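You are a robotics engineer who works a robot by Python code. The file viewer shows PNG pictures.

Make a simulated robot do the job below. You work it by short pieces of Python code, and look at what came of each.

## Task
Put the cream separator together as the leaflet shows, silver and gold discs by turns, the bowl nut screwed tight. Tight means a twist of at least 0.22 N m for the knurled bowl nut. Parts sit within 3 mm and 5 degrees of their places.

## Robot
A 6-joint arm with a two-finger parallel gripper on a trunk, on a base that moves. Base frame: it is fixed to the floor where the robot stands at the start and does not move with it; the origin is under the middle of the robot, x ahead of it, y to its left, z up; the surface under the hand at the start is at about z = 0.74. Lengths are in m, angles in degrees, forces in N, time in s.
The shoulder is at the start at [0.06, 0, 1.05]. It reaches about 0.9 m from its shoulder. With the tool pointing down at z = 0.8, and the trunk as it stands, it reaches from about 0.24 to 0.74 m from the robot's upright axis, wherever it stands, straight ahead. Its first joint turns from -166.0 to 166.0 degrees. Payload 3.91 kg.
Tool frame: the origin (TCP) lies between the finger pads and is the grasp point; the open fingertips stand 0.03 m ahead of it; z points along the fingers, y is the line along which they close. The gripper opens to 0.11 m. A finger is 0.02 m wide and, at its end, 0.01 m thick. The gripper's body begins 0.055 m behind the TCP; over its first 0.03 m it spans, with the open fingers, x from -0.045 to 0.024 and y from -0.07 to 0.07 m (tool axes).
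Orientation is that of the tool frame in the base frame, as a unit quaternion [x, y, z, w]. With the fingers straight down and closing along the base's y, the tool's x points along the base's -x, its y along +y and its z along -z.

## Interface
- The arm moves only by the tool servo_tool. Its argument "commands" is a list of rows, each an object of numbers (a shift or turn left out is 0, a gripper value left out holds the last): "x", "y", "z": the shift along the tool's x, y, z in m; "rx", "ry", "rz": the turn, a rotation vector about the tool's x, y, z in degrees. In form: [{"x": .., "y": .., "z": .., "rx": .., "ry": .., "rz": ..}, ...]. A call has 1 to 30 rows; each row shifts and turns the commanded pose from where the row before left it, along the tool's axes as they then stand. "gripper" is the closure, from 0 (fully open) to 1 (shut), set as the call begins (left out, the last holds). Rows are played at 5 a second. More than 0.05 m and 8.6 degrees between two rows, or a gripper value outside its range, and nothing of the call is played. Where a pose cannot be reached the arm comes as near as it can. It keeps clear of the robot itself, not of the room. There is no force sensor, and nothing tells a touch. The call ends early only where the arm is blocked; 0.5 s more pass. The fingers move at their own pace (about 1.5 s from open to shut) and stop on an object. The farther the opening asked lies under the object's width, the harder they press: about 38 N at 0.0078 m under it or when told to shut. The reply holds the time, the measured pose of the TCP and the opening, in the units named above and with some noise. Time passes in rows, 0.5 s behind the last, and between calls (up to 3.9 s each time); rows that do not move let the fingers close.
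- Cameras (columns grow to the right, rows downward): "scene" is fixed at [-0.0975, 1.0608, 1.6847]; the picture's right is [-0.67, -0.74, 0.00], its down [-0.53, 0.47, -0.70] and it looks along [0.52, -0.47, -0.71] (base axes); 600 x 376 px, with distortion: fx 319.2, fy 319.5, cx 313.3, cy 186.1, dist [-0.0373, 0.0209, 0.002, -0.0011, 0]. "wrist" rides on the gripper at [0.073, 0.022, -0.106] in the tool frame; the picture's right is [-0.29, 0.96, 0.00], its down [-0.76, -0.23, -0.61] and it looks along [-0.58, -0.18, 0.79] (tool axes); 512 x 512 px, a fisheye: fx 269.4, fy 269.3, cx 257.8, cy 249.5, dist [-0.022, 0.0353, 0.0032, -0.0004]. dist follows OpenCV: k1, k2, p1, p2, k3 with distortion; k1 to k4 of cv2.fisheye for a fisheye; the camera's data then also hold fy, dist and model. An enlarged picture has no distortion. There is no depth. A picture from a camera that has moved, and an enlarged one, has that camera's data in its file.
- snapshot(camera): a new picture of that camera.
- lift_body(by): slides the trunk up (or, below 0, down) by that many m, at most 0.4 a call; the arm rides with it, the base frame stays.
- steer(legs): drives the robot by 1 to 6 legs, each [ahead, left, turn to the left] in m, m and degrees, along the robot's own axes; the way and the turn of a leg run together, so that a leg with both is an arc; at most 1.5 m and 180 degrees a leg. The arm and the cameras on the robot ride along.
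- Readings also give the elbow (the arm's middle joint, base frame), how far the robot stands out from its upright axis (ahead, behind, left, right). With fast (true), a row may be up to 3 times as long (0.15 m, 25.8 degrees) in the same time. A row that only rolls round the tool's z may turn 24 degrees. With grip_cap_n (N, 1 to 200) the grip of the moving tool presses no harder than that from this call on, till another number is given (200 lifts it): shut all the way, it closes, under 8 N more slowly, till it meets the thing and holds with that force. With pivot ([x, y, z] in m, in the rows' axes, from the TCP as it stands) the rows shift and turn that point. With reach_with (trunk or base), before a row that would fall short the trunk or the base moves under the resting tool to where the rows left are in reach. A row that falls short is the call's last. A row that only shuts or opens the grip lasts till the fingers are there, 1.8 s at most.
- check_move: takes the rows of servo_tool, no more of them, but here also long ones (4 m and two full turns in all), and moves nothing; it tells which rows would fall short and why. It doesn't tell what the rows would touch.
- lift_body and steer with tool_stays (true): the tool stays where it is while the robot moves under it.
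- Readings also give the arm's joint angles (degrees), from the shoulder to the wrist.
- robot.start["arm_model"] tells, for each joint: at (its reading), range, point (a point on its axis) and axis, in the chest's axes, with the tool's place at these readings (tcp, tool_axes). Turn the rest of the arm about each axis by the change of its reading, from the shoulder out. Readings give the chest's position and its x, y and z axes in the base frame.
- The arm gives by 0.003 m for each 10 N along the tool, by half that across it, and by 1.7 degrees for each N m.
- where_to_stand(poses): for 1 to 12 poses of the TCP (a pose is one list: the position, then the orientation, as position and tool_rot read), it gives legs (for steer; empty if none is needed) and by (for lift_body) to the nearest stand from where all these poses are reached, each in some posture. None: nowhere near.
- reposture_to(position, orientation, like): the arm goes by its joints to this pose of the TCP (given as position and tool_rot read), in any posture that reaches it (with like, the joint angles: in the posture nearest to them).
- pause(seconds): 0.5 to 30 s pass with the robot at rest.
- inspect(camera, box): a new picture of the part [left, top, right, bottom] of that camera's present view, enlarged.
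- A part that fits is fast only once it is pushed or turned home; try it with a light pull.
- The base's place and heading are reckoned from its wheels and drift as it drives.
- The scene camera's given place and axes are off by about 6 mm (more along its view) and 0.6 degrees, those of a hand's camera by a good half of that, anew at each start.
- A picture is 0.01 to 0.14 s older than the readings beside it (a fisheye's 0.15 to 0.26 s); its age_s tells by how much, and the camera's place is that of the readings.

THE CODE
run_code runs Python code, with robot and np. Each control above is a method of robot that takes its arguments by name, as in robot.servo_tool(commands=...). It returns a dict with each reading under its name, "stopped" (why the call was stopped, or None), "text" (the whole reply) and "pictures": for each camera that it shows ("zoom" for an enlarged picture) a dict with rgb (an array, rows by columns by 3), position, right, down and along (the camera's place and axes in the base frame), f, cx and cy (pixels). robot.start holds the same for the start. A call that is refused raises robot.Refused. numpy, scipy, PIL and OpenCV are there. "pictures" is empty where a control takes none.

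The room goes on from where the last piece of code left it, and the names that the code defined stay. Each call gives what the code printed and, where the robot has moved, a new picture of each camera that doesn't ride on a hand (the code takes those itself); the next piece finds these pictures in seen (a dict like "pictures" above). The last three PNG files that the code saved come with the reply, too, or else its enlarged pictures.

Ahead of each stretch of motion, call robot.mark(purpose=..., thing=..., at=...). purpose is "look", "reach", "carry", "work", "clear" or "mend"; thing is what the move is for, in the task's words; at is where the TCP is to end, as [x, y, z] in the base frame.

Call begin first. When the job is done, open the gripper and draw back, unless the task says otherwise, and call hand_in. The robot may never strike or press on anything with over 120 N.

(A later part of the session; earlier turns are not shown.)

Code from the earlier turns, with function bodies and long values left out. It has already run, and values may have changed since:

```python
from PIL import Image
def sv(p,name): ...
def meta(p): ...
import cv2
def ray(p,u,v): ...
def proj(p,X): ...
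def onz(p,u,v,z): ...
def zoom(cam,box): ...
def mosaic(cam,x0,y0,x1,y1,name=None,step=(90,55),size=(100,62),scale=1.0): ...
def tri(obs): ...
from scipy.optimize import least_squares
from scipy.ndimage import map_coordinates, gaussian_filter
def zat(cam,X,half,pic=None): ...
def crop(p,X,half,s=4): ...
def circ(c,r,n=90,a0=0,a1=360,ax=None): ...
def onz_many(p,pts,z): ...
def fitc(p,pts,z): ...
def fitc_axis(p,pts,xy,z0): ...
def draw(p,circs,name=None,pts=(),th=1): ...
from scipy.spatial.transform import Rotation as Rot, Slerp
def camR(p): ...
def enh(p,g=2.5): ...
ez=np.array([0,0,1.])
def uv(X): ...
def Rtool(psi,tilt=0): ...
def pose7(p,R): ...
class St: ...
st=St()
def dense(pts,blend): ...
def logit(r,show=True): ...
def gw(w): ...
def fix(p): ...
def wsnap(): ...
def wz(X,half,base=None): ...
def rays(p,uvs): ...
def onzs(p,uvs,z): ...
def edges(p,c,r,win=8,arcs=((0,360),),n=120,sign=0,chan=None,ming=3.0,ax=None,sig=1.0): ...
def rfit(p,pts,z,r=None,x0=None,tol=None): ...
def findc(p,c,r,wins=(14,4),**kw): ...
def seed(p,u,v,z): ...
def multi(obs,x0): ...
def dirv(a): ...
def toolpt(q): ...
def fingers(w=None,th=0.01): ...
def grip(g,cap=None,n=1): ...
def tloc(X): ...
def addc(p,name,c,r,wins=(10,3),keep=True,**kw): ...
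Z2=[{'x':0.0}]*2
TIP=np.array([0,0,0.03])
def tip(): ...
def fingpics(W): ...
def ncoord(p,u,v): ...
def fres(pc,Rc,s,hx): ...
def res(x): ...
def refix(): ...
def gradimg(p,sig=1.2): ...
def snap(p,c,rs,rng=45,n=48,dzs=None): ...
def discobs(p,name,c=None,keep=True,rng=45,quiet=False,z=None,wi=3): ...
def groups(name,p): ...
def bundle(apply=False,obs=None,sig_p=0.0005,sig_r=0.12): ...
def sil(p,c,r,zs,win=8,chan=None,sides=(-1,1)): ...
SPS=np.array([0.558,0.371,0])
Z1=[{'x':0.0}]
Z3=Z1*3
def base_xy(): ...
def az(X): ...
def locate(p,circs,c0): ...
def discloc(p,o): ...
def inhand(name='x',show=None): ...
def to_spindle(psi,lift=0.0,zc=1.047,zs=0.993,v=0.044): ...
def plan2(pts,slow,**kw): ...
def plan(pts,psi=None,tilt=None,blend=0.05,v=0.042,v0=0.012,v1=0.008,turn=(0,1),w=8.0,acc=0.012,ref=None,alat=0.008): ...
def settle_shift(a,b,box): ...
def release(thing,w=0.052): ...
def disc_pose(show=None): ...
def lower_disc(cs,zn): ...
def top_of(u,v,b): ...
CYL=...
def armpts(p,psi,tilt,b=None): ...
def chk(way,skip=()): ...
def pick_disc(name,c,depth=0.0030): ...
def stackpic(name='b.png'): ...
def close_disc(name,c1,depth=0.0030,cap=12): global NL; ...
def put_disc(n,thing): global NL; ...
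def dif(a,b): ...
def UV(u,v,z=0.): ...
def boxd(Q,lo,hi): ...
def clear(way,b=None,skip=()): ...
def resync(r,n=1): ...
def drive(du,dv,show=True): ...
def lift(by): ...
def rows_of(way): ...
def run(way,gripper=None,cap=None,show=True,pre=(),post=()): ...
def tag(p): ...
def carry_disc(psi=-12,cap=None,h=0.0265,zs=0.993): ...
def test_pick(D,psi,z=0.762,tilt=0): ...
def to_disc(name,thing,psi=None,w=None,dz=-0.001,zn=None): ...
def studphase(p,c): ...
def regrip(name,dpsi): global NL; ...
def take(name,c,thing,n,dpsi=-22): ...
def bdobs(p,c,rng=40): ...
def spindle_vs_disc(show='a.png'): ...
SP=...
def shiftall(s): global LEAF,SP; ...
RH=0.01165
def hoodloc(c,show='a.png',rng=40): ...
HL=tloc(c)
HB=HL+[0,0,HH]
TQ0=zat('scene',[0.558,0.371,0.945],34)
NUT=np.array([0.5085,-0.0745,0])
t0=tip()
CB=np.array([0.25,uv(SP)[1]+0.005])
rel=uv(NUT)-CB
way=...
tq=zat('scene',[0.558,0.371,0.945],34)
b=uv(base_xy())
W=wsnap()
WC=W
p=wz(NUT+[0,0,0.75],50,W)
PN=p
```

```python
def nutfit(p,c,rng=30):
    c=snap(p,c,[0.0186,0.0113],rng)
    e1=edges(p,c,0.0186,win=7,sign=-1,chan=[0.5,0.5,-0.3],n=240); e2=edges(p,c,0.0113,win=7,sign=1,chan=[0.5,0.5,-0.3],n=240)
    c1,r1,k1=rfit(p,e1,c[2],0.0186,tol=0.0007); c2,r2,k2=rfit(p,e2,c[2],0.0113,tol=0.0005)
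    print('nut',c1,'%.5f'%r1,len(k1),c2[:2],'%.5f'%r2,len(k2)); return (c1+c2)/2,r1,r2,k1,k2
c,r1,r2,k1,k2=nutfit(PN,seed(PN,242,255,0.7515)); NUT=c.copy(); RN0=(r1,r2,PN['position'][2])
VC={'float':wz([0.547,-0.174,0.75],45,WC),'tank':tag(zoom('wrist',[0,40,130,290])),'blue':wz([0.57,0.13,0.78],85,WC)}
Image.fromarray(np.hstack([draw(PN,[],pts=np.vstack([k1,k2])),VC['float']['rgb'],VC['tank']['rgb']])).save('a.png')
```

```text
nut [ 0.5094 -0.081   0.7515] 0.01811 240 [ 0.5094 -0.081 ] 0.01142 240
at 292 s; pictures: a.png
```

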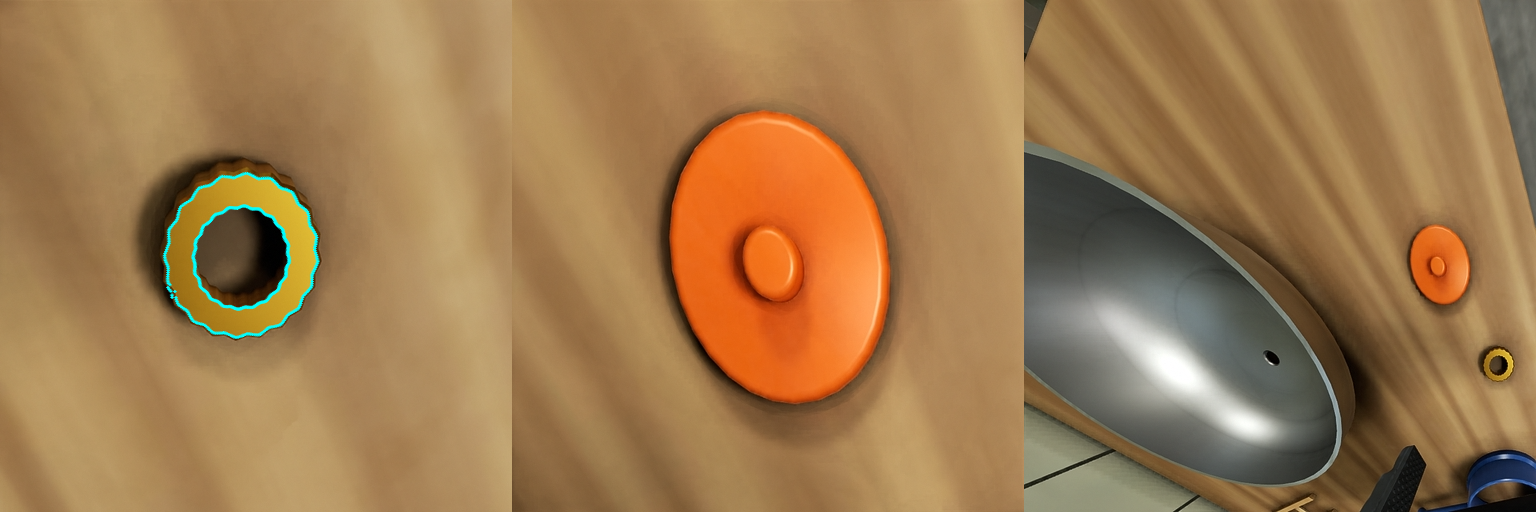

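```python
shiftall(np.array([0.001,-0.0065]))
robot.mark(purpose='reach',thing='bowl nut',at=[float(NUT[0]),float(NUT[1]),0.773])
way=plan([np.r_[NUT[:2],0.81],np.r_[NUT[:2],0.7435]],psi=100,ref=TIP,blend=0.04,v=0.035,v1=0.003,acc=0.01,turn=(0,0.7)); chk(way)
run(way,gripper=gw(0.052),post=Z2)
p=wz(NUT,60); c,r1,r2,k1,k2=nutfit(p,NUT); draw(p,[],'a.png',pts=np.vstack([k1,k2]))
m0=(RN0[0]+RN0[1])/(RN0[2]-0.7515); m1=(r1+r2)/(p['position'][2]-0.7515); z=(m1*p['position'][2]-m0*RN0[2])/(m1-m0); print('top z',z,'radii',r1*(p['position'][2]-z)/(p['position'][2]-0.7515),r2*(p['position'][2]-z)/(p['position'][2]-0.7515))
sv(zat('scene',[0.5,-0.072,0.755],14),'b.png')
```

```text
9 rows; every row is in reach {'table': (0.014, 'tip')}
t 294.4 cmd [ 0.5094 -0.081   0.7735] 100.0 0.0 | dp mm [ 1.6 -0.1 -1. ] dr [ 0.31  0.19 -0.02] w 0.0521 j [70.0, 57.9, 0.0, 85.5, 0.1, 36.9, -155.1] chest z 1.0474 
nut [ 0.5079 -0.0806  0.7515] 0.01862 127 [ 0.508  -0.0799] 0.01156 183
top z 0.7563924691039936 radii 0.017904243228271235 0.011112614258151835
at 294 s; pictures: scene, a.png, b.png
```

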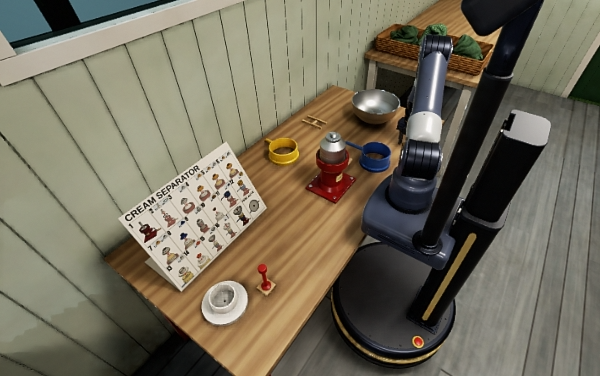

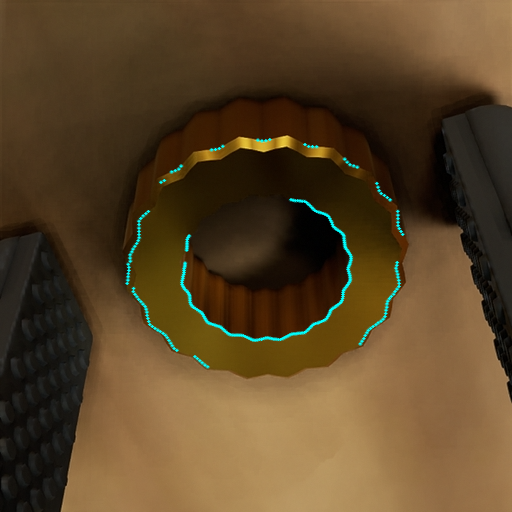

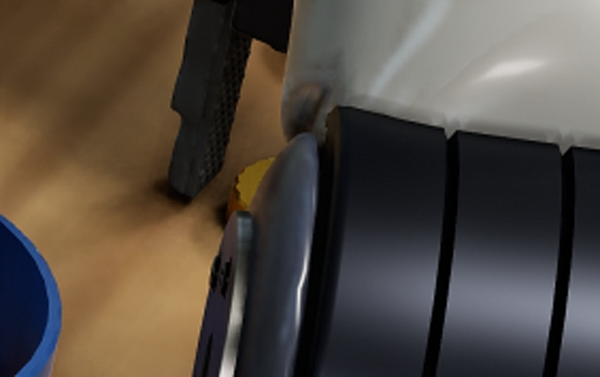

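```python
run([(st.p+[-0.0012,0.0003,-0.0003],st.psi,st.tilt)],gripper=1.0,cap=20,post=Z3)
p=wz(toolpt([0,0,0.021])[0],48); PN2=p
sv(dict(rgb=cv2.resize(enh(p),(1024,1024),interpolation=cv2.INTER_CUBIC)),'a.png')
```

```text
t 295.3 cmd [ 0.5082 -0.0807  0.7732] 100.0 0.0 | dp mm [ 1.   0.8 -0.8] dr [0.56 0.13 0.14] w 0.0365 j [70.2, 57.8, 0.0, 85.6, 0.2, 37.0, -155.4] chest z 1.0475
at 295 s; pictures: scene, a.png
```

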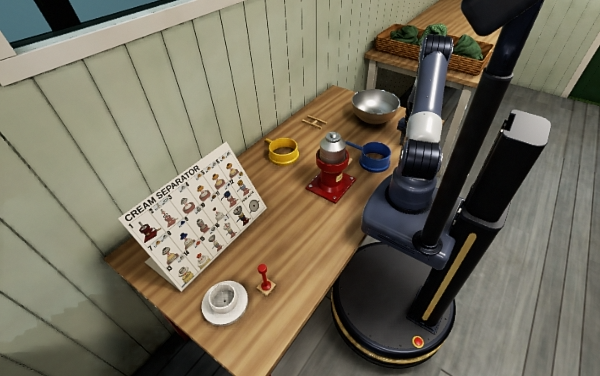

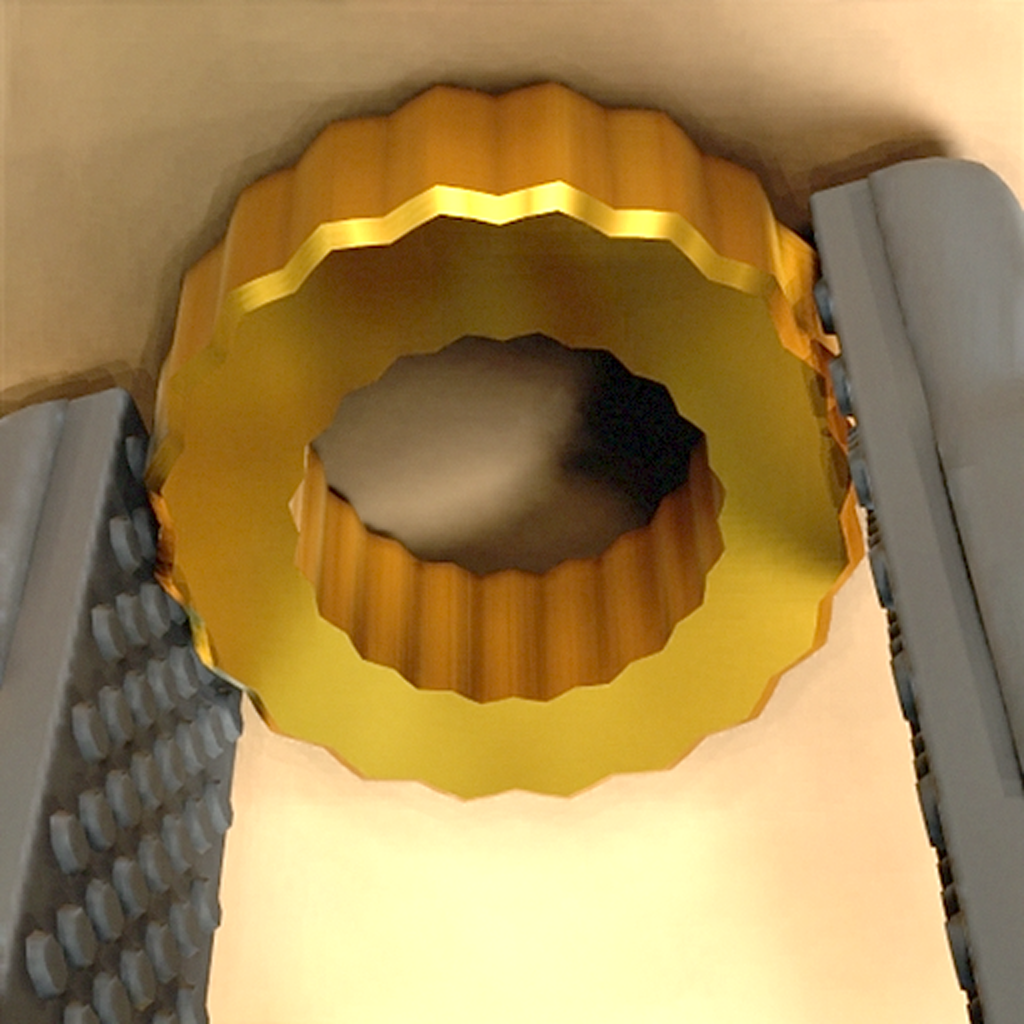

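```python
p=PN2
V=np.array([(462,336),(540,332),(609,351),(668,389),(726,492),(723,549),(704,604),(664,651),(609,685),(546,700),(482,702),(418,688),(360,657),(319,611),(297,561),(290,503),(344,397),(397,359)],float); V=(V+0.5)/2-0.5
zt=0.753; x,e=fitc(p,V,zt); print('hole tips',x,e)
e2=edges(p,np.r_[x[:2],zt],x[2]-0.0002,win=5,n=400,sig=0.8,ming=1); P=onzs(p,e2,zt)[:,:2]; rr=np.linalg.norm(P-x[:2],axis=1); print('mean hole r',np.median(rr),np.percentile(rr,[10,90]))
e3=edges(PN,NUT,0.0114,win=4,n=400,sig=0.8,ming=1); rr0=np.linalg.norm(onzs(PN,e3,0.7515)[:,:2]-NUT[:2],axis=1); print('far',np.median(rr0))
m0=np.median(rr0)/(PN['position'][2]-0.7515); m1=np.median(rr)/(p['position'][2]-zt); z=(m1*p['position'][2]-m0*PN['position'][2])/(m1-m0); print('top z',z,'r',m1*(p['position'][2]-z))
Vo=np.array([(440,85),(555,82),(660,110),(333,122),(245,186)],float); Vo=(Vo+0.5)/2-0.5
Vt=np.array([(437,185),(560,181),(667,210),(325,222),(230,291)],float); Vt=(Vt+0.5)/2-0.5
for zt in (0.752,0.753,0.754):
    x,e=fitc(p,V,zt); rt=np.linalg.norm(onzs(p,Vt,zt-0.001)[:,:2]-x[:2],axis=1).mean()
    f=least_squares(lambda z:np.linalg.norm(onzs(p,Vo,z[0])[:,:2]-x[:2],axis=1)-rt,[0.742]); print(zt,tloc(np.r_[x[:2],zt]),'outer r',rt,'lower edge z',f.x)
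```

```text
hole tips [ 0.5082 -0.0811  0.0116] 0.00012865329223405754
mean hole r 0.011402000327278481 [0.0112 0.0116]
far 0.011416830964012775
top z 0.7539006572395834 r 0.011320347091913978
0.752 [-0.0002 -0.0001  0.0212] outer r 0.019657350718228724 lower edge z [0.7386]
0.753 [0.0004 0.     0.0202] outer r 0.019499151768146865 lower edge z [0.7397]
0.754 [0.001  0.0002 0.0192] outer r 0.01934095305112977 lower edge z [0.7408]
at 295 s; pictures: none, as the robot has not moved
```

```python
NT=np.array([0.0007,0.0001,0.0197]); NB=NT+[0,0,0.014]
robot.mark(purpose='carry',thing='bowl nut',at=[float(SP[0]),float(SP[1]),1.035])
b0=toolpt(NB)[0]; d=np.r_[(b0-SP)[:2],0]; d/=np.linalg.norm(d)
print(az(SP))
way=plan([b0+[0.003,0,0.16],SP+0.14*d+[0.02,0,1.045],SP+[0,0,1.045],SP+[0,0,1.012]],psi=az(SP)+160,ref=NB,blend=[0.07,0.08,0.025],v=0.044,v0=0.006,turn=(0.1,0.85),alat=0.009,acc=0.011,v1=0.004)
chk(way); run(way,post=Z3)
W=wsnap(); p=wz(SP+[0,0,0.985],95,W); PS=p
draw(p,[(SP+[0,0,0.9885],0.026),(SP+[0,0,0.9537],0.0485),(toolpt(NT)[0],0.0116)],'a.png')
tq=zat('scene',[0.558,0.371,1.0],18); sv(tq,'b.png')
```

```text
11.851908097415773
23 rows; would fall short: row 11, 12, 14 (row 11: joint 6 at its end (1 is at the shoulder); short by 0.03 m and 6.0 degrees; another posture of the arm reaches the last pose; with reach_with the robot looks for a place from which the rows are in reach) {'table': (0.022, 'tip')}
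Traceback (most recent call last):
  File "code116", line 7, in <module>
    chk(way); run(way,post=Z3)
    ~~~^^^^^
  File "code55", line 32, in chk
    assert 'every row is in reach' in r['text'] and all(v[0]>0.002 for v in cl.values())
           ^^^^^^^^^^^^^^^^^^^^^^^^^^^^^^^^^^^^^^^^^^^^^^^^^^^^^^^^^^^^^^^^^^^^^^^^^^^^^
AssertionError
at 295 s; pictures: scene
```

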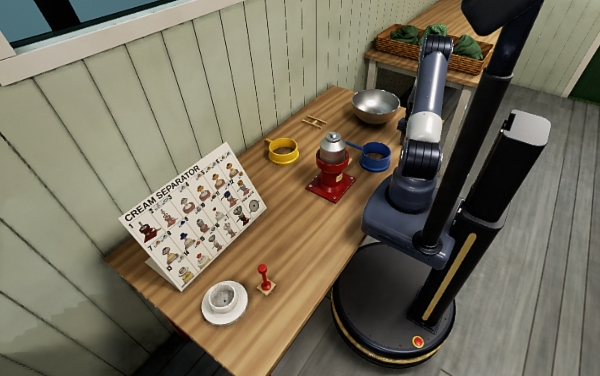

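```python
def follow(way,ref,j1):
    j0=az(st.p)-st.psi; out=[]; n=len(way)
    for i,(q,ps,ti) in enumerate(way):
        P=q+Rtool(ps,ti)@ref; a=min(1,(i+1)/(0.85*n)); ps2=az(P)-(j0+(j1-j0)*a); out.append((P-Rtool(ps2,ti)@ref,ps2,ti))
    return out
way=follow(way,NB,-160)
print(np.abs(np.diff([st.psi]+[w_[1] for w_ in way])).max())
chk(way); run(way,post=Z3)
W=wsnap(); p=wz(SP+[0,0,0.985],95,W); PS=p
draw(p,[(SP+[0,0,0.9885],0.026),(SP+[0,0,0.9537],0.0485),(toolpt(NT)[0],0.0116)],'a.png')
tq=zat('scene',[0.558,0.371,1.0],18); sv(tq,'b.png')
```

```text
7.129514696815789
23 rows; every row is in reach {'table': (0.022, 'tip')}
t 301.2 cmd [0.561  0.3678 1.0457] 171.9 0.0 | dp mm [ 1.6 -2.2  1.1] dr [0.25 0.21 0.  ] w 0.0363 j [4.0, 9.2, 0.0, 103.7, 0.4, 67.3, -161.2] chest z 1.0474
at 301 s; pictures: scene, a.png, b.png
```

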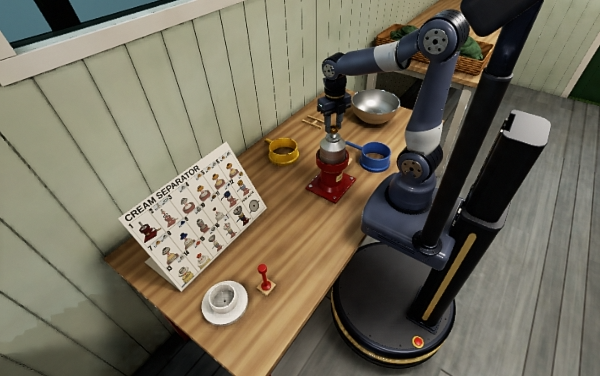

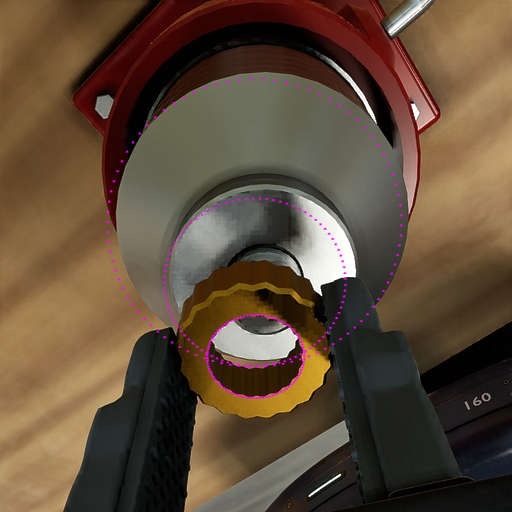

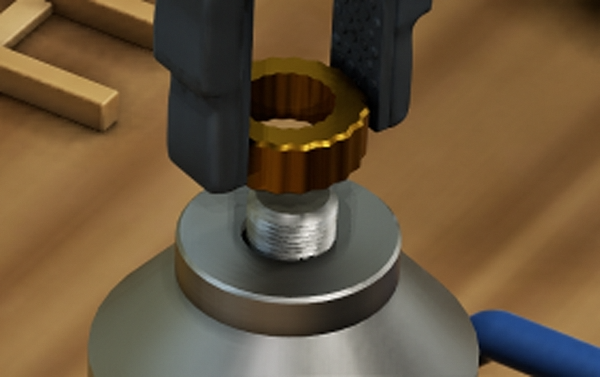

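```python
p=PS
c1,r1,k1=findc(p,seed(p,263,222,0.9527),0.0485,wins=(12,3),arcs=((st.psi+80,st.psi+280),),sig=0.8); print('shoulder',c1,r1,len(k1), 'by size',locate(p,[(k1,0.0485,0)],c1))
pz=wz(SP+[0.003,0,0.997],42,W)
Image.fromarray(cv2.resize(draw(pz,[(np.r_[c1[:2],1.0005],0.009),(np.r_[c1[:2],0.9875],0.01165),(np.r_[c1[:2],0.9875],0.026)]),(1024,1024),interpolation=cv2.INTER_CUBIC)).save('a.png')
o,e=sil(tq,SPS,0.011,[0.990,0.992,0.994],win=14); print(o*1000)
o,e=sil(tq,SPS,0.027,[0.978,0.980,0.982],win=14); print(o*1000)
```

```text
shoulder [0.5619 0.3637 0.9527] 0.04894244586006116 39 by size [0.5625 0.3635 0.9543]
[[990.      -1.1474  10.2814]
 [992.      -1.2472  10.2934]
 [994.       1.1597   8.0128]]
[[978.      -1.0677  26.3024]
 [980.      -2.2942  26.2564]
 [982.      -2.7299  27.2892]]
at 301 s; pictures: a.png
```

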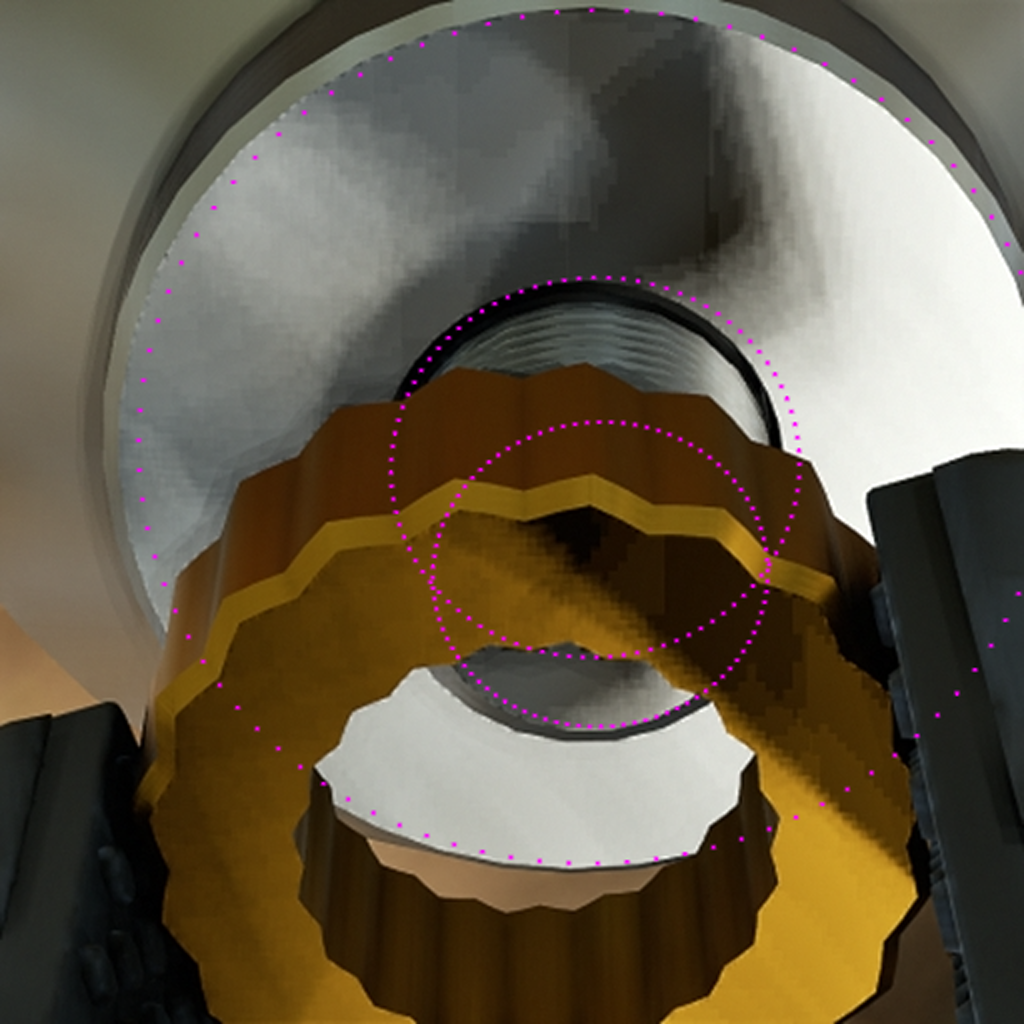

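```python
def h2(a): return (np.array(a,float)+0.5)/2-0.5
ht=h2([(590,12),(120,440),(200,200),(880,90),(1020,300),(590,869),(400,841),(150,600)])
c=locate(pz,[(ht,0.026,0)],[0.562,0.364,0.988]); print('hood top',c)
e=edges(pz,c,0.026,win=3,sig=0.8); cc,rr,kk=rfit(pz,e,c[2],0.026); print(cc,rr,len(kk))
sp=h2([(452,665),(500,705),(590,728),(660,718),(700,697)]); sb=h2([(430,378),(500,328),(590,303),(690,328),(750,385),(770,440)])
def res(x): return np.r_[np.linalg.norm(onzs(pz,sp,x[2])[:,:2]-x[:2],axis=1)-0.009,np.linalg.norm(onzs(pz,sb,c[2])[:,:2]-x[:2],axis=1)-0.011]*1e3
f=least_squares(res,[0.562,0.364,1.001],x_scale=1e-3); print('spindle',f.x,f.fun.round(2))
ZHT=c[2]; S_=f.x
print('nut bottom now',toolpt(NB)[0])
```

```text
hood top [0.5628 0.3642 0.9894]
[0.563  0.3642 0.9894] 0.02594479788066691 76
spindle [0.5619 0.3642 1.0007] [-0.01 -0.13 -0.16  0.11  0.22  0.09 -0.17  0.08  0.12 -0.03 -0.33]
nut bottom now [0.5617 0.3676 1.012 ]
at 301 s; pictures: none, as the robot has not moved
```

```python
shiftall(S_[:2]-SP[:2])
way=plan([SP+[0,0,1.005],SP+[0,0,0.9972]],ref=NB,blend=0.003,v=0.004,v0=0.004,v1=0.002)
run(way,post=Z2)
def nutpics():
    W=wsnap(); pz=wz(toolpt(NT)[0]-[0,0,0.004],50,W); tq=zat('scene',[0.558,0.371,1.0],18)
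    draw(pz,[(toolpt(NT)[0],0.0116),(SP+[0,0,1.0007],0.009),(np.array([0.5629,0.3642,0.9894]),0.026)],'a.png'); sv(tq,'b.png'); return pz,tq
pz,tq=nutpics()
for rows,kw in (([{'rz':24.0,'z':0.0002}],{}),([{'rz':24.0}],{'pivot':[0.0007,0.0001,0.0]})):
    try: print(robot.check_move(commands=rows,**kw)['text'])
    except Exception as e: print('refused',e)
```

```text
t 302.9 cmd [0.5613 0.3644 1.0309] 171.9 0.0 | dp mm [1.3 0.4 1.1] dr [ 0.11 -0.01  0.12] w 0.0356 j [4.3, 10.3, 0.0, 105.5, 0.1, 64.1, -161.4] chest z 1.0474 
every row is in reach
every row is in reach
at 303 s; pictures: scene, a.png, b.png
```

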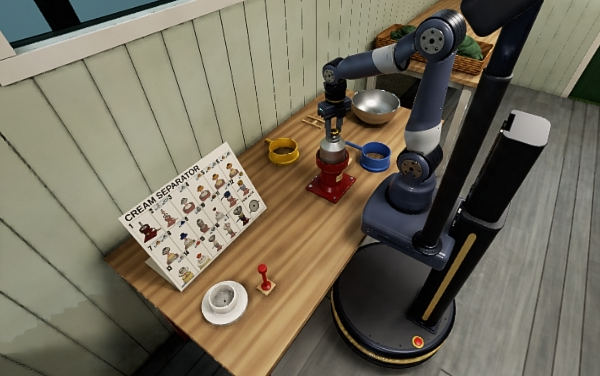

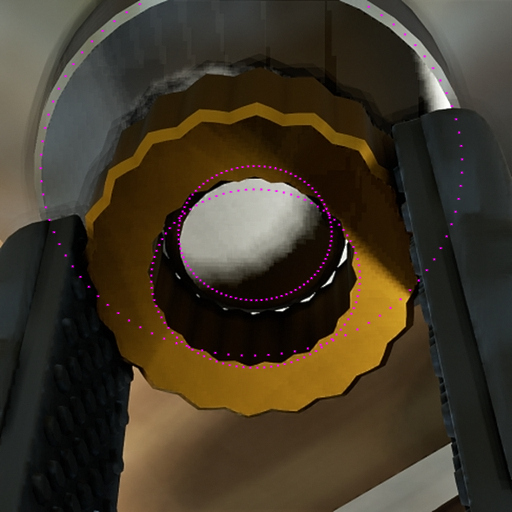

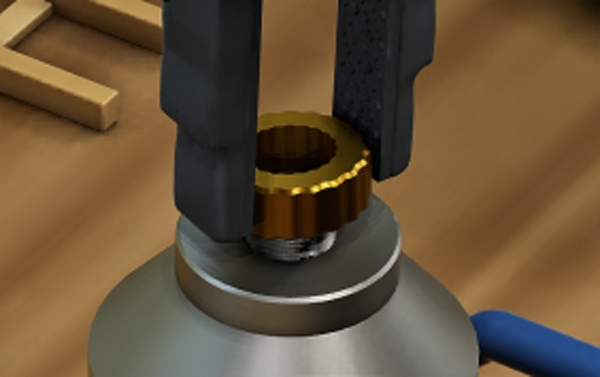

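```python
def nutloc(p,c,show=None):
    c=snap(p,c,[0.0182,0.0113],25)
    e1=edges(p,c,0.0180,win=8,n=300,sig=0.8,ming=1.5,arcs=((st.psi-60,st.psi+60),)); e2=edges(p,c,0.01132,win=5,n=400,sig=0.8,ming=1.0)
    c2,r2,k2=rfit(p,e2,c[2],0.0113,tol=0.0003); cz=locate(p,[(k2,0.01132,0)],c2)
    print('nut hole',c2,'%.5f'%r2,len(k2),'by size',cz,'local',tloc(cz))
    if show: draw(dict(p,rgb=enh(p)),[],show,pts=k2)
    return cz
cz=nutloc(pz,toolpt(NT)[0],'a.png')
cz0=None
sv_=(st.p.copy(),st.psi); st.p,st.psi=PN2['tp'],100.0; nutloc(PN2,toolpt(NT)[0]); st.p,st.psi=sv_
NUTS=[tq]
```

```text
nut hole [0.5624 0.3643 1.0112] 0.01135 308 by size [0.5627 0.3642 1.0116] local [ 0.0014 -0.      0.0193]
nut hole [ 0.5083 -0.0815  0.7535] 0.01136 395 by size [ 0.5082 -0.0818  0.754 ] local [0.001  0.0001 0.0192]
at 303 s; pictures: a.png
```

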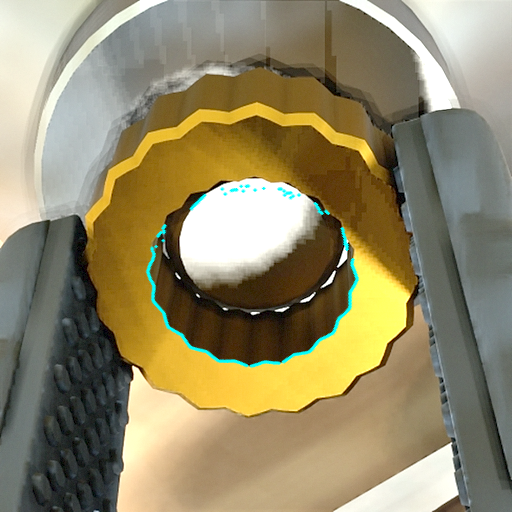

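```python
pz=wz(toolpt(NT)[0]-[0,0,0.003],42)
sv(dict(rgb=cv2.resize(np.clip(255*(pz['rgb']/255.)**(1/2.0),0,255).astype(np.uint8),(1024,1024),interpolation=cv2.INTER_CUBIC)),'a.png')
tq=zat('scene',[0.558,0.371,1.0],18); big=crop(tq,SPS+[0,0,1.0],(150,110),4); big['rgb']=np.clip(255*(big['rgb']/255.)**(1/1.8),0,255).astype(np.uint8); sv(big,'b.png'); BIG=big
```

```text
at 303 s; pictures: a.png, b.png
```

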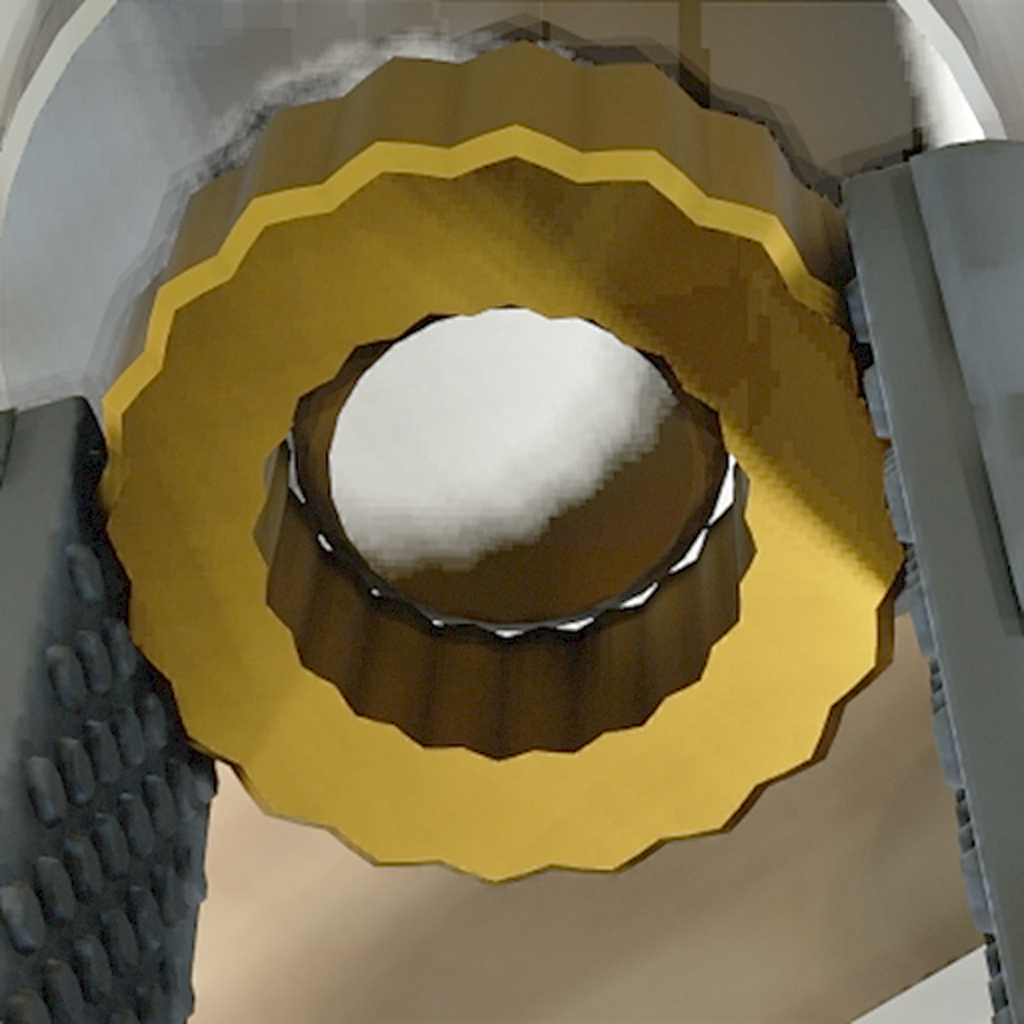

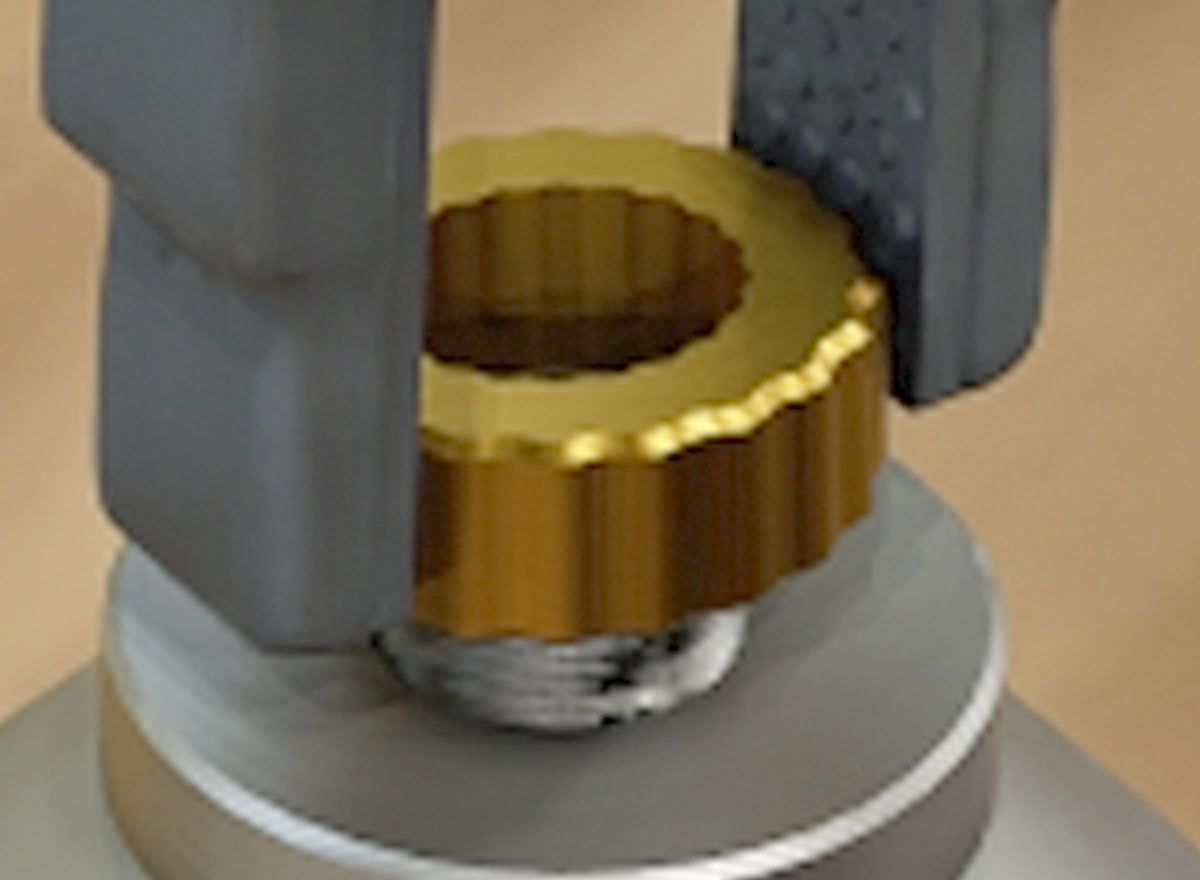

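```python
def nutpose(p,inner,outer=(),low=(),x0=None,ri=0.01155,ro=0.0185):
    def res(x):
        n=Rot.from_rotvec([x[3],x[4],0],degrees=True).apply(ez); o=[]
        for pts,r,dz in ((inner,ri,0),(outer,x[5],0),(low,x[5]+0.001,-x[6])):
            if len(pts):
                c=x[:3]+n*dz; d=rays(p,pts); P=p['position']+d*(((c-p['position'])@n)/(d@n))[:,None]; o+=list((np.linalg.norm(P-c,axis=1)-r)*1e3)
        return np.r_[o,(x[5]-ro)*100,(x[6]-0.013)*10]
    f=least_squares(res,np.r_[x0,0,0,ro,0.013],x_scale=[1e-3]*3+[1,1,1e-3,1e-3]); n=Rot.from_rotvec([f.x[3],f.x[4],0],degrees=True).apply(ez)
    print('centre',f.x[:3],'tilt',np.hypot(*f.x[3:5]).round(2),'axis in tool',p['tR'].T@n,'ro,h',f.x[5:],'rms',np.sqrt(np.mean(f.fun**2)).round(3),'local',p['tR'].T@(f.x[:3]-p['tp'])); return f.x[:3],n
inn=h2([(511,305),(432,314),(358,347),(298,398),(265,466),(253,535),(267,606),(301,667),(357,714),(424,746),(499,759),(575,752),(645,724),(701,679),(739,619),(757,549),(750,478),(718,410),(661,356),(590,319)])
out=h2([(517,157),(384,173),(267,225),(175,310),(649,181),(760,244),(497,879),(377,862),(272,812),(614,868),(723,828),(810,758),(874,667)])
low=h2([(524,40),(395,56),(655,63),(767,127),(281,108)])
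cN,nN=nutpose(pz,inn,out,low,toolpt(NT)[0])
out0=h2([(440,214),(560,210),(668,241),(332,250),(465,798),(572,795),(670,767),(362,777)])
nutpose(PN2,V,out0,Vo,np.array([0.5082,-0.0811,0.7535]))
print('bottom centre',cN-0.0135*nN)
spt=h2([(329,460),(345,390),(400,337),(400,595),(360,548),(500,622),(600,605),(660,560)])
print('spindle top',locate(pz,[(spt,0.009,0)],SP+[0,0,1.0]))
```

```text
centre [0.5632 0.3639 1.0119] tilt 5.5 axis in tool [ 0.0959 -0.0038 -0.9954] ro,h [0.0183 0.0128] rms 0.055 local [0.002  0.0002 0.019 ]
centre [ 0.5081 -0.0819  0.7543] tilt 0.47 axis in tool [-0.0079  0.0025 -1.    ] ro,h [0.0183 0.013 ] rms 0.062 local [0.0011 0.0002 0.0189]
bottom centre [0.562  0.3641 0.9985]
spindle top [0.5613 0.3643 1.0019]
at 303 s; pictures: none, as the robot has not moved
```

```python
robot.mark(purpose='work',thing='bowl nut',at=[0.5613,0.3643,1.03])
grip(gw(0.045),n=3)
pz=wz(toolpt(NT)[0]-[0,0,0.003],46)
def gam(p,g=2.0,s=2): return cv2.resize(np.clip(255*(p['rgb']/255.)**(1/g),0,255).astype(np.uint8),None,fx=s,fy=s,interpolation=cv2.INTER_CUBIC)
Image.fromarray(gam(pz)).save('a.png')
tq=zat('scene',[0.558,0.371,1.0],18); sv(tq,'b.png')
```

```text
t 303.9 cmd [0.5613 0.3644 1.0309] 171.9 0.0 | dp mm [ 2.4 -1.9  0.9] dr [ 0.11 -0.01  0.12] w 0.0446 j [4.3, 10.3, 0.0, 105.4, 0.1, 64.2, -161.4] chest z 1.0474
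at 304 s; pictures: scene, a.png, b.png
```

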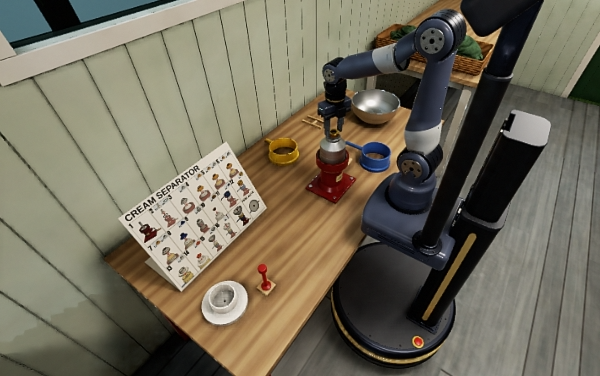

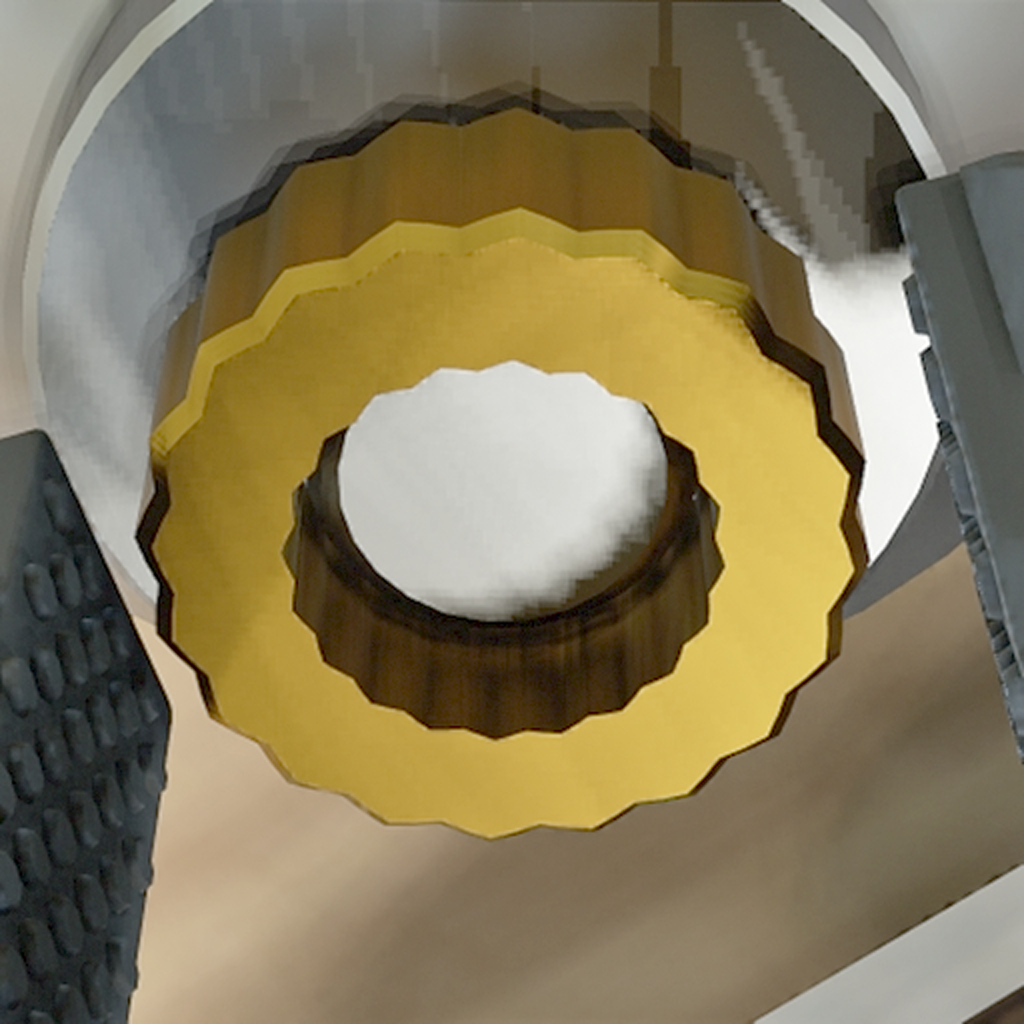

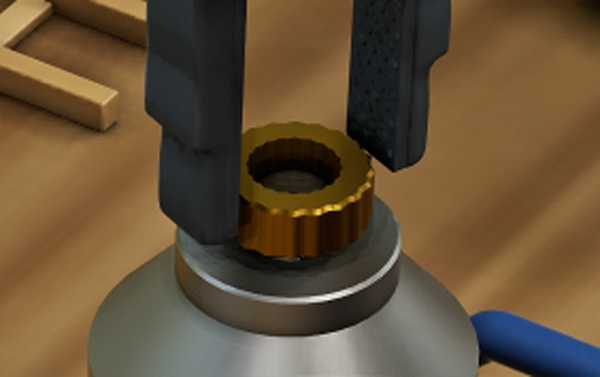

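```python
inn=h2([(513,361),(443,367),(377,396),(326,439),(293,494),(282,553),(293,611),(323,663),(372,705),(431,730),(497,741),(564,733),(627,709),(676,669),(709,620),(724,565),(719,507),(692,451),(646,403),(583,371)])
out=h2([(517,238),(402,251),(296,295),(214,363),(635,258),(739,307),(490,837),(385,823),(293,780),(597,827),(693,791),(776,733)])
low=h2([(520,109),(405,119),(631,129),(733,181),(299,166),(217,236)])
cN,nN=nutpose(pz,inn,out,low,toolpt(NT)[0])
spt=h2([(338,480),(350,425),(380,577),(345,520),(510,621),(600,595),(655,530),(667,470)])
ST_=locate(pz,[(spt,0.009,0)],SP+[0,0,1.0]); print('spindle top',ST_)
e=edges(pz,[0.5629,0.3642,0.9894],0.026,win=6,sig=0.8); cc,rr,kk=rfit(pz,e,0.9894,0.026); print('hood top',locate(pz,[(kk,0.026,0)],cc),len(kk))
NUTS.append(tq)
```

```text
centre [0.5604 0.3653 1.0086] tilt 0.46 axis in tool [-0.0077  0.0019 -1.    ] ro,h [0.0183 0.0126] rms 0.073 local [-0.0009 -0.0007  0.0223]
spindle top [0.5596 0.3657 0.9992]
hood top [0.5637 0.3641 0.9915] 25
at 304 s; pictures: none, as the robot has not moved
```

```python
AX=np.array([0.5607,0.3651,0])
run([(AX+[0,0,1.0288],st.psi,0.0)])
grip(1.0,cap=16,n=1)
def turn(deg,dz=0.0,step=20.0,ease=True,**kw):
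    """clockwise from above for deg>0; about the tool's z"""
    n=int(np.ceil(abs(deg)/step))+(1 if ease else 0); w_=np.ones(n)
    if ease and n>2: w_[0]=w_[-1]=0.5
    c=np.cumsum(w_)/w_.sum()
    way=[(st.p+[0,0,dz*a],st.psi-deg*a,0.0) for a in c]
    return run(way,**kw)
def starfit(p,c0):
    """centre and turn of the nut from its knurled hole"""
    c=snap(p,c0,[0.01132,0.018],22); e=edges(p,c,0.01132,win=6,n=400,sig=0.8,ming=0.8); c2,r2,k=rfit(p,e,c[2],0.0113,tol=0.0003)
    cz=locate(p,[(k,0.01132,0)],c2); P=onzs(p,k,cz[2])[:,:2]-cz[:2]; a=np.arctan2(P[:,1],P[:,0]); r=np.linalg.norm(P,axis=1)
    ph=np.degrees(np.angle(((r-r.mean())*np.exp(20j*a)).sum()))/20
    return cz,ph,k
def nutstate(show=True):
    W=wsnap(); pz=wz(toolpt([0,0,0.02])[0]-[0,0,0.003],46,W); cz,ph,k=starfit(pz,toolpt([0,0,0.0205])[0])
    tq=zat('scene',[0.558,0.371,1.0],18); NUTS.append(tq)
    print('nut',cz,'local',tloc(cz),'knurl in hand %.2f'%((ph-st.psi)%18),len(k))
    if show: draw(dict(pz,rgb=gam(pz,s=1)),[],'a.png',pts=k); sv(tq,'b.png')
    return cz
nutstate(False)
try: turn(120,-0.0007,post=Z2)
except robot.Refused as e: print('refused',e); turn(120,0,post=Z2)
nutstate();
```

```text
t 304.6 cmd [0.5607 0.3651 1.0288] 171.9 0.0 | dp mm [ 1.9  0.2 -0.5] dr [ 0.11 -0.01  0.12] w 0.0446 j [4.2, 10.4, 0.0, 105.7, 0.1, 63.8, -161.3] chest z 1.0474 
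t 305.5 cmd [0.5607 0.3651 1.0288] 171.9 0.0 | dp mm [ 1.4 -0.2  1.5] dr [0.01 0.11 0.12] w 0.0357 j [4.2, 10.5, 0.0, 105.7, 0.1, 63.9, -161.2] chest z 1.0474 
nut [0.5608 0.365  1.0081] local [0.0001 0.0001 0.0207] knurl in hand 16.92 394
t 307.4 cmd [0.5607 0.3651 1.0281] 51.9 0.0 | dp mm [ 1.3 -0.4  1.7] dr [ 0.36 -0.21 -0.16] w 0.0358 j [4.3, 10.3, 0.0, 106.0, 0.4, 63.5, -41.2] chest z 1.0474 
nut [0.5606 0.3651 1.0074] local [0.     0.0001 0.0207] knurl in hand 17.34 392
at 307 s; pictures: scene, a.png, b.png
```

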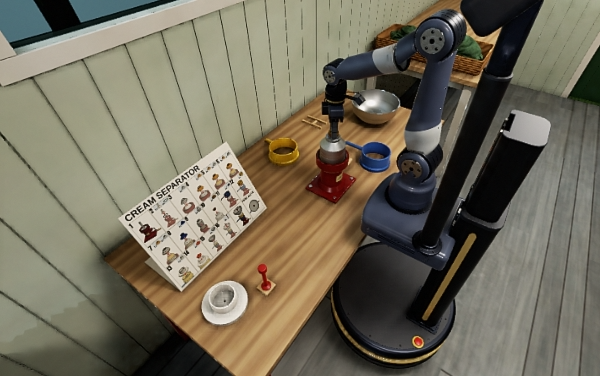

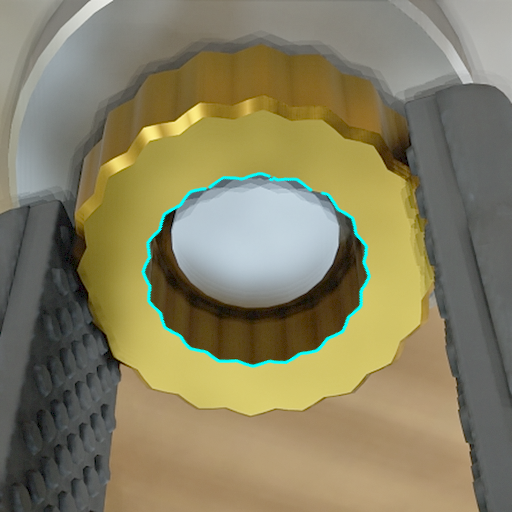

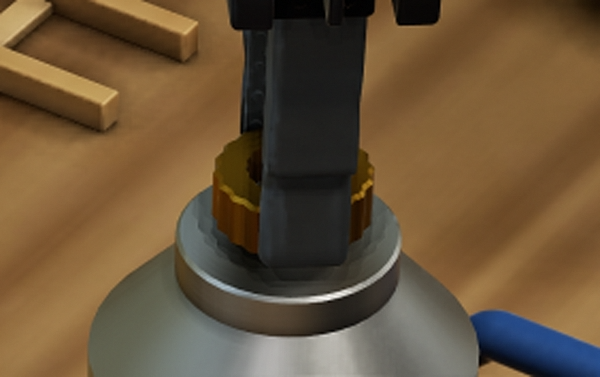

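```python
def depth(p,c0,d0=0.007):
    cz,ph,k=starfit(p,c0); best=None
    gx,gy=gradimg(p)
    sc=[]
    ds=np.arange(-0.002,0.011,0.0001)
    psi=np.degrees(np.arctan2(-p['tR'][1,0],-p['tR'][0,0]))
    for d in ds:
        q=proj(p,circ(cz-[0,0,d],0.009,60,psi-80,psi+80)); tg=np.gradient(q,axis=0); nr=np.stack([tg[:,1],-tg[:,0]],1); nr/=np.linalg.norm(nr,axis=1)[:,None]
        g=np.stack([map_coordinates(gx[...,j],[q[:,1],q[:,0]],order=1)*nr[:,0]+map_coordinates(gy[...,j],[q[:,1],q[:,0]],order=1)*nr[:,1] for j in range(3)],1)
        sc.append(np.linalg.norm(g,axis=1).mean())
    return ds[int(np.argmax(sc))],cz,ph
print(depth(pz,cN))
pz2=wz(toolpt([0,0,0.02])[0]-[0,0,0.003],46); print(depth(pz2,toolpt([0,0,0.0207])[0]))
Image.fromarray(np.hstack([t_['rgb'][100:300,170:420] for t_ in NUTS[1:]])).resize((1500,400),Image.BICUBIC).save('b.png')
```

```text
(np.float64(0.007900000000000004), array([0.5601, 0.3655, 1.0079]), np.float64(8.622943497556916))
(np.float64(0.007500000000000005), array([0.5606, 0.3652, 1.0073]), np.float64(-2.8078661578340656))
at 307 s; pictures: b.png
```

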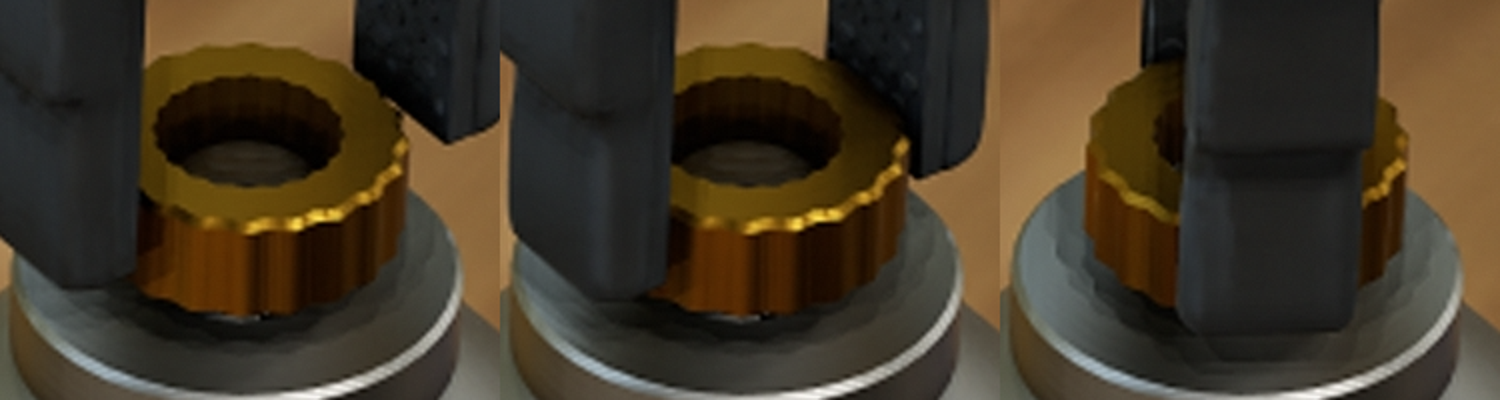

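```python
def ndepth():
    p=wz(toolpt([0,0,0.02])[0]-[0,0,0.003],46); d,cz,ph=depth(p,toolpt([0,0,0.0207])[0])
    print('   tip depth mm %.1f'%(d*1e3),'nut top',cz,'local',tloc(cz),'knurl in hand %.2f'%((ph-st.psi)%18)); return d,cz,ph,p
PITCH=0.0015
turn(204,-PITCH*204/360,step=23,post=Z2); d1=ndepth()
def back(deg=315):
    grip(gw(0.046)); turn(-deg,0,step=23.5); grip(1.0,cap=14)
back(); d2=ndepth()
turn(315,-PITCH*315/360,step=23,post=Z2); d3=ndepth()
Image.fromarray(gam(d3[3],s=1)).save('a.png'); sv(zat('scene',[0.558,0.371,1.0],18),'b.png')
```

```text
t 309.9 cmd [0.5607 0.3651 1.0272] -152.1 0.0 | dp mm [2.  0.2 2.3] dr [ 0.36 -0.03 -0.31] w 0.0358 j [4.3, 10.5, 0.0, 105.9, 0.4, 63.5, 162.8] chest z 1.0474 
   tip depth mm 6.6 nut top [0.5608 0.3651 1.0066] local [0.0001 0.0001 0.0206] knurl in hand 17.50
t 310.7 cmd [0.5607 0.3651 1.0272] -152.1 0.0 | dp mm [ 1.5 -1.9  1.2] dr [ 0.36 -0.03 -0.31] w 0.0457 j [4.4, 10.6, 0.0, 105.9, 0.4, 63.5, 162.9] chest z 1.0474 
t 314.2 cmd [0.5607 0.3651 1.0272] 162.9 0.0 | dp mm [ 0.4 -2.1  1.8] dr [0.28 0.31 0.01] w 0.0457 j [4.5, 10.4, 0.0, 106.0, 0.4, 63.7, -152.6] chest z 1.0474 
t 315.8 cmd [0.5607 0.3651 1.0272] 162.9 0.0 | dp mm [ 1.7 -2.   1.8] dr [ 0.58  0.03 -0.1 ] w 0.037 j [4.5, 10.4, 0.0, 105.9, 0.7, 63.6, -152.6] chest z 1.0474 
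   tip depth mm 6.7 nut top [0.5608 0.3651 1.006 ] local [ 0.0001 -0.      0.0212] knurl in hand 8.02
t 319.8 cmd [0.5607 0.3651 1.0259] -152.1 0.0 | dp mm [ 1.9 -0.5  2.5] dr [ 0.31 -0.28 -0.09] w 0.0367 j [4.2, 10.4, 0.0, 106.2, 0.3, 63.1, 162.8] chest z 1.0474 
   tip depth mm 5.2 nut top [0.5608 0.3651 1.0049] local [0.0001 0.0001 0.021 ] knurl in hand 6.53
at 320 s; pictures: scene, a.png, b.png
```

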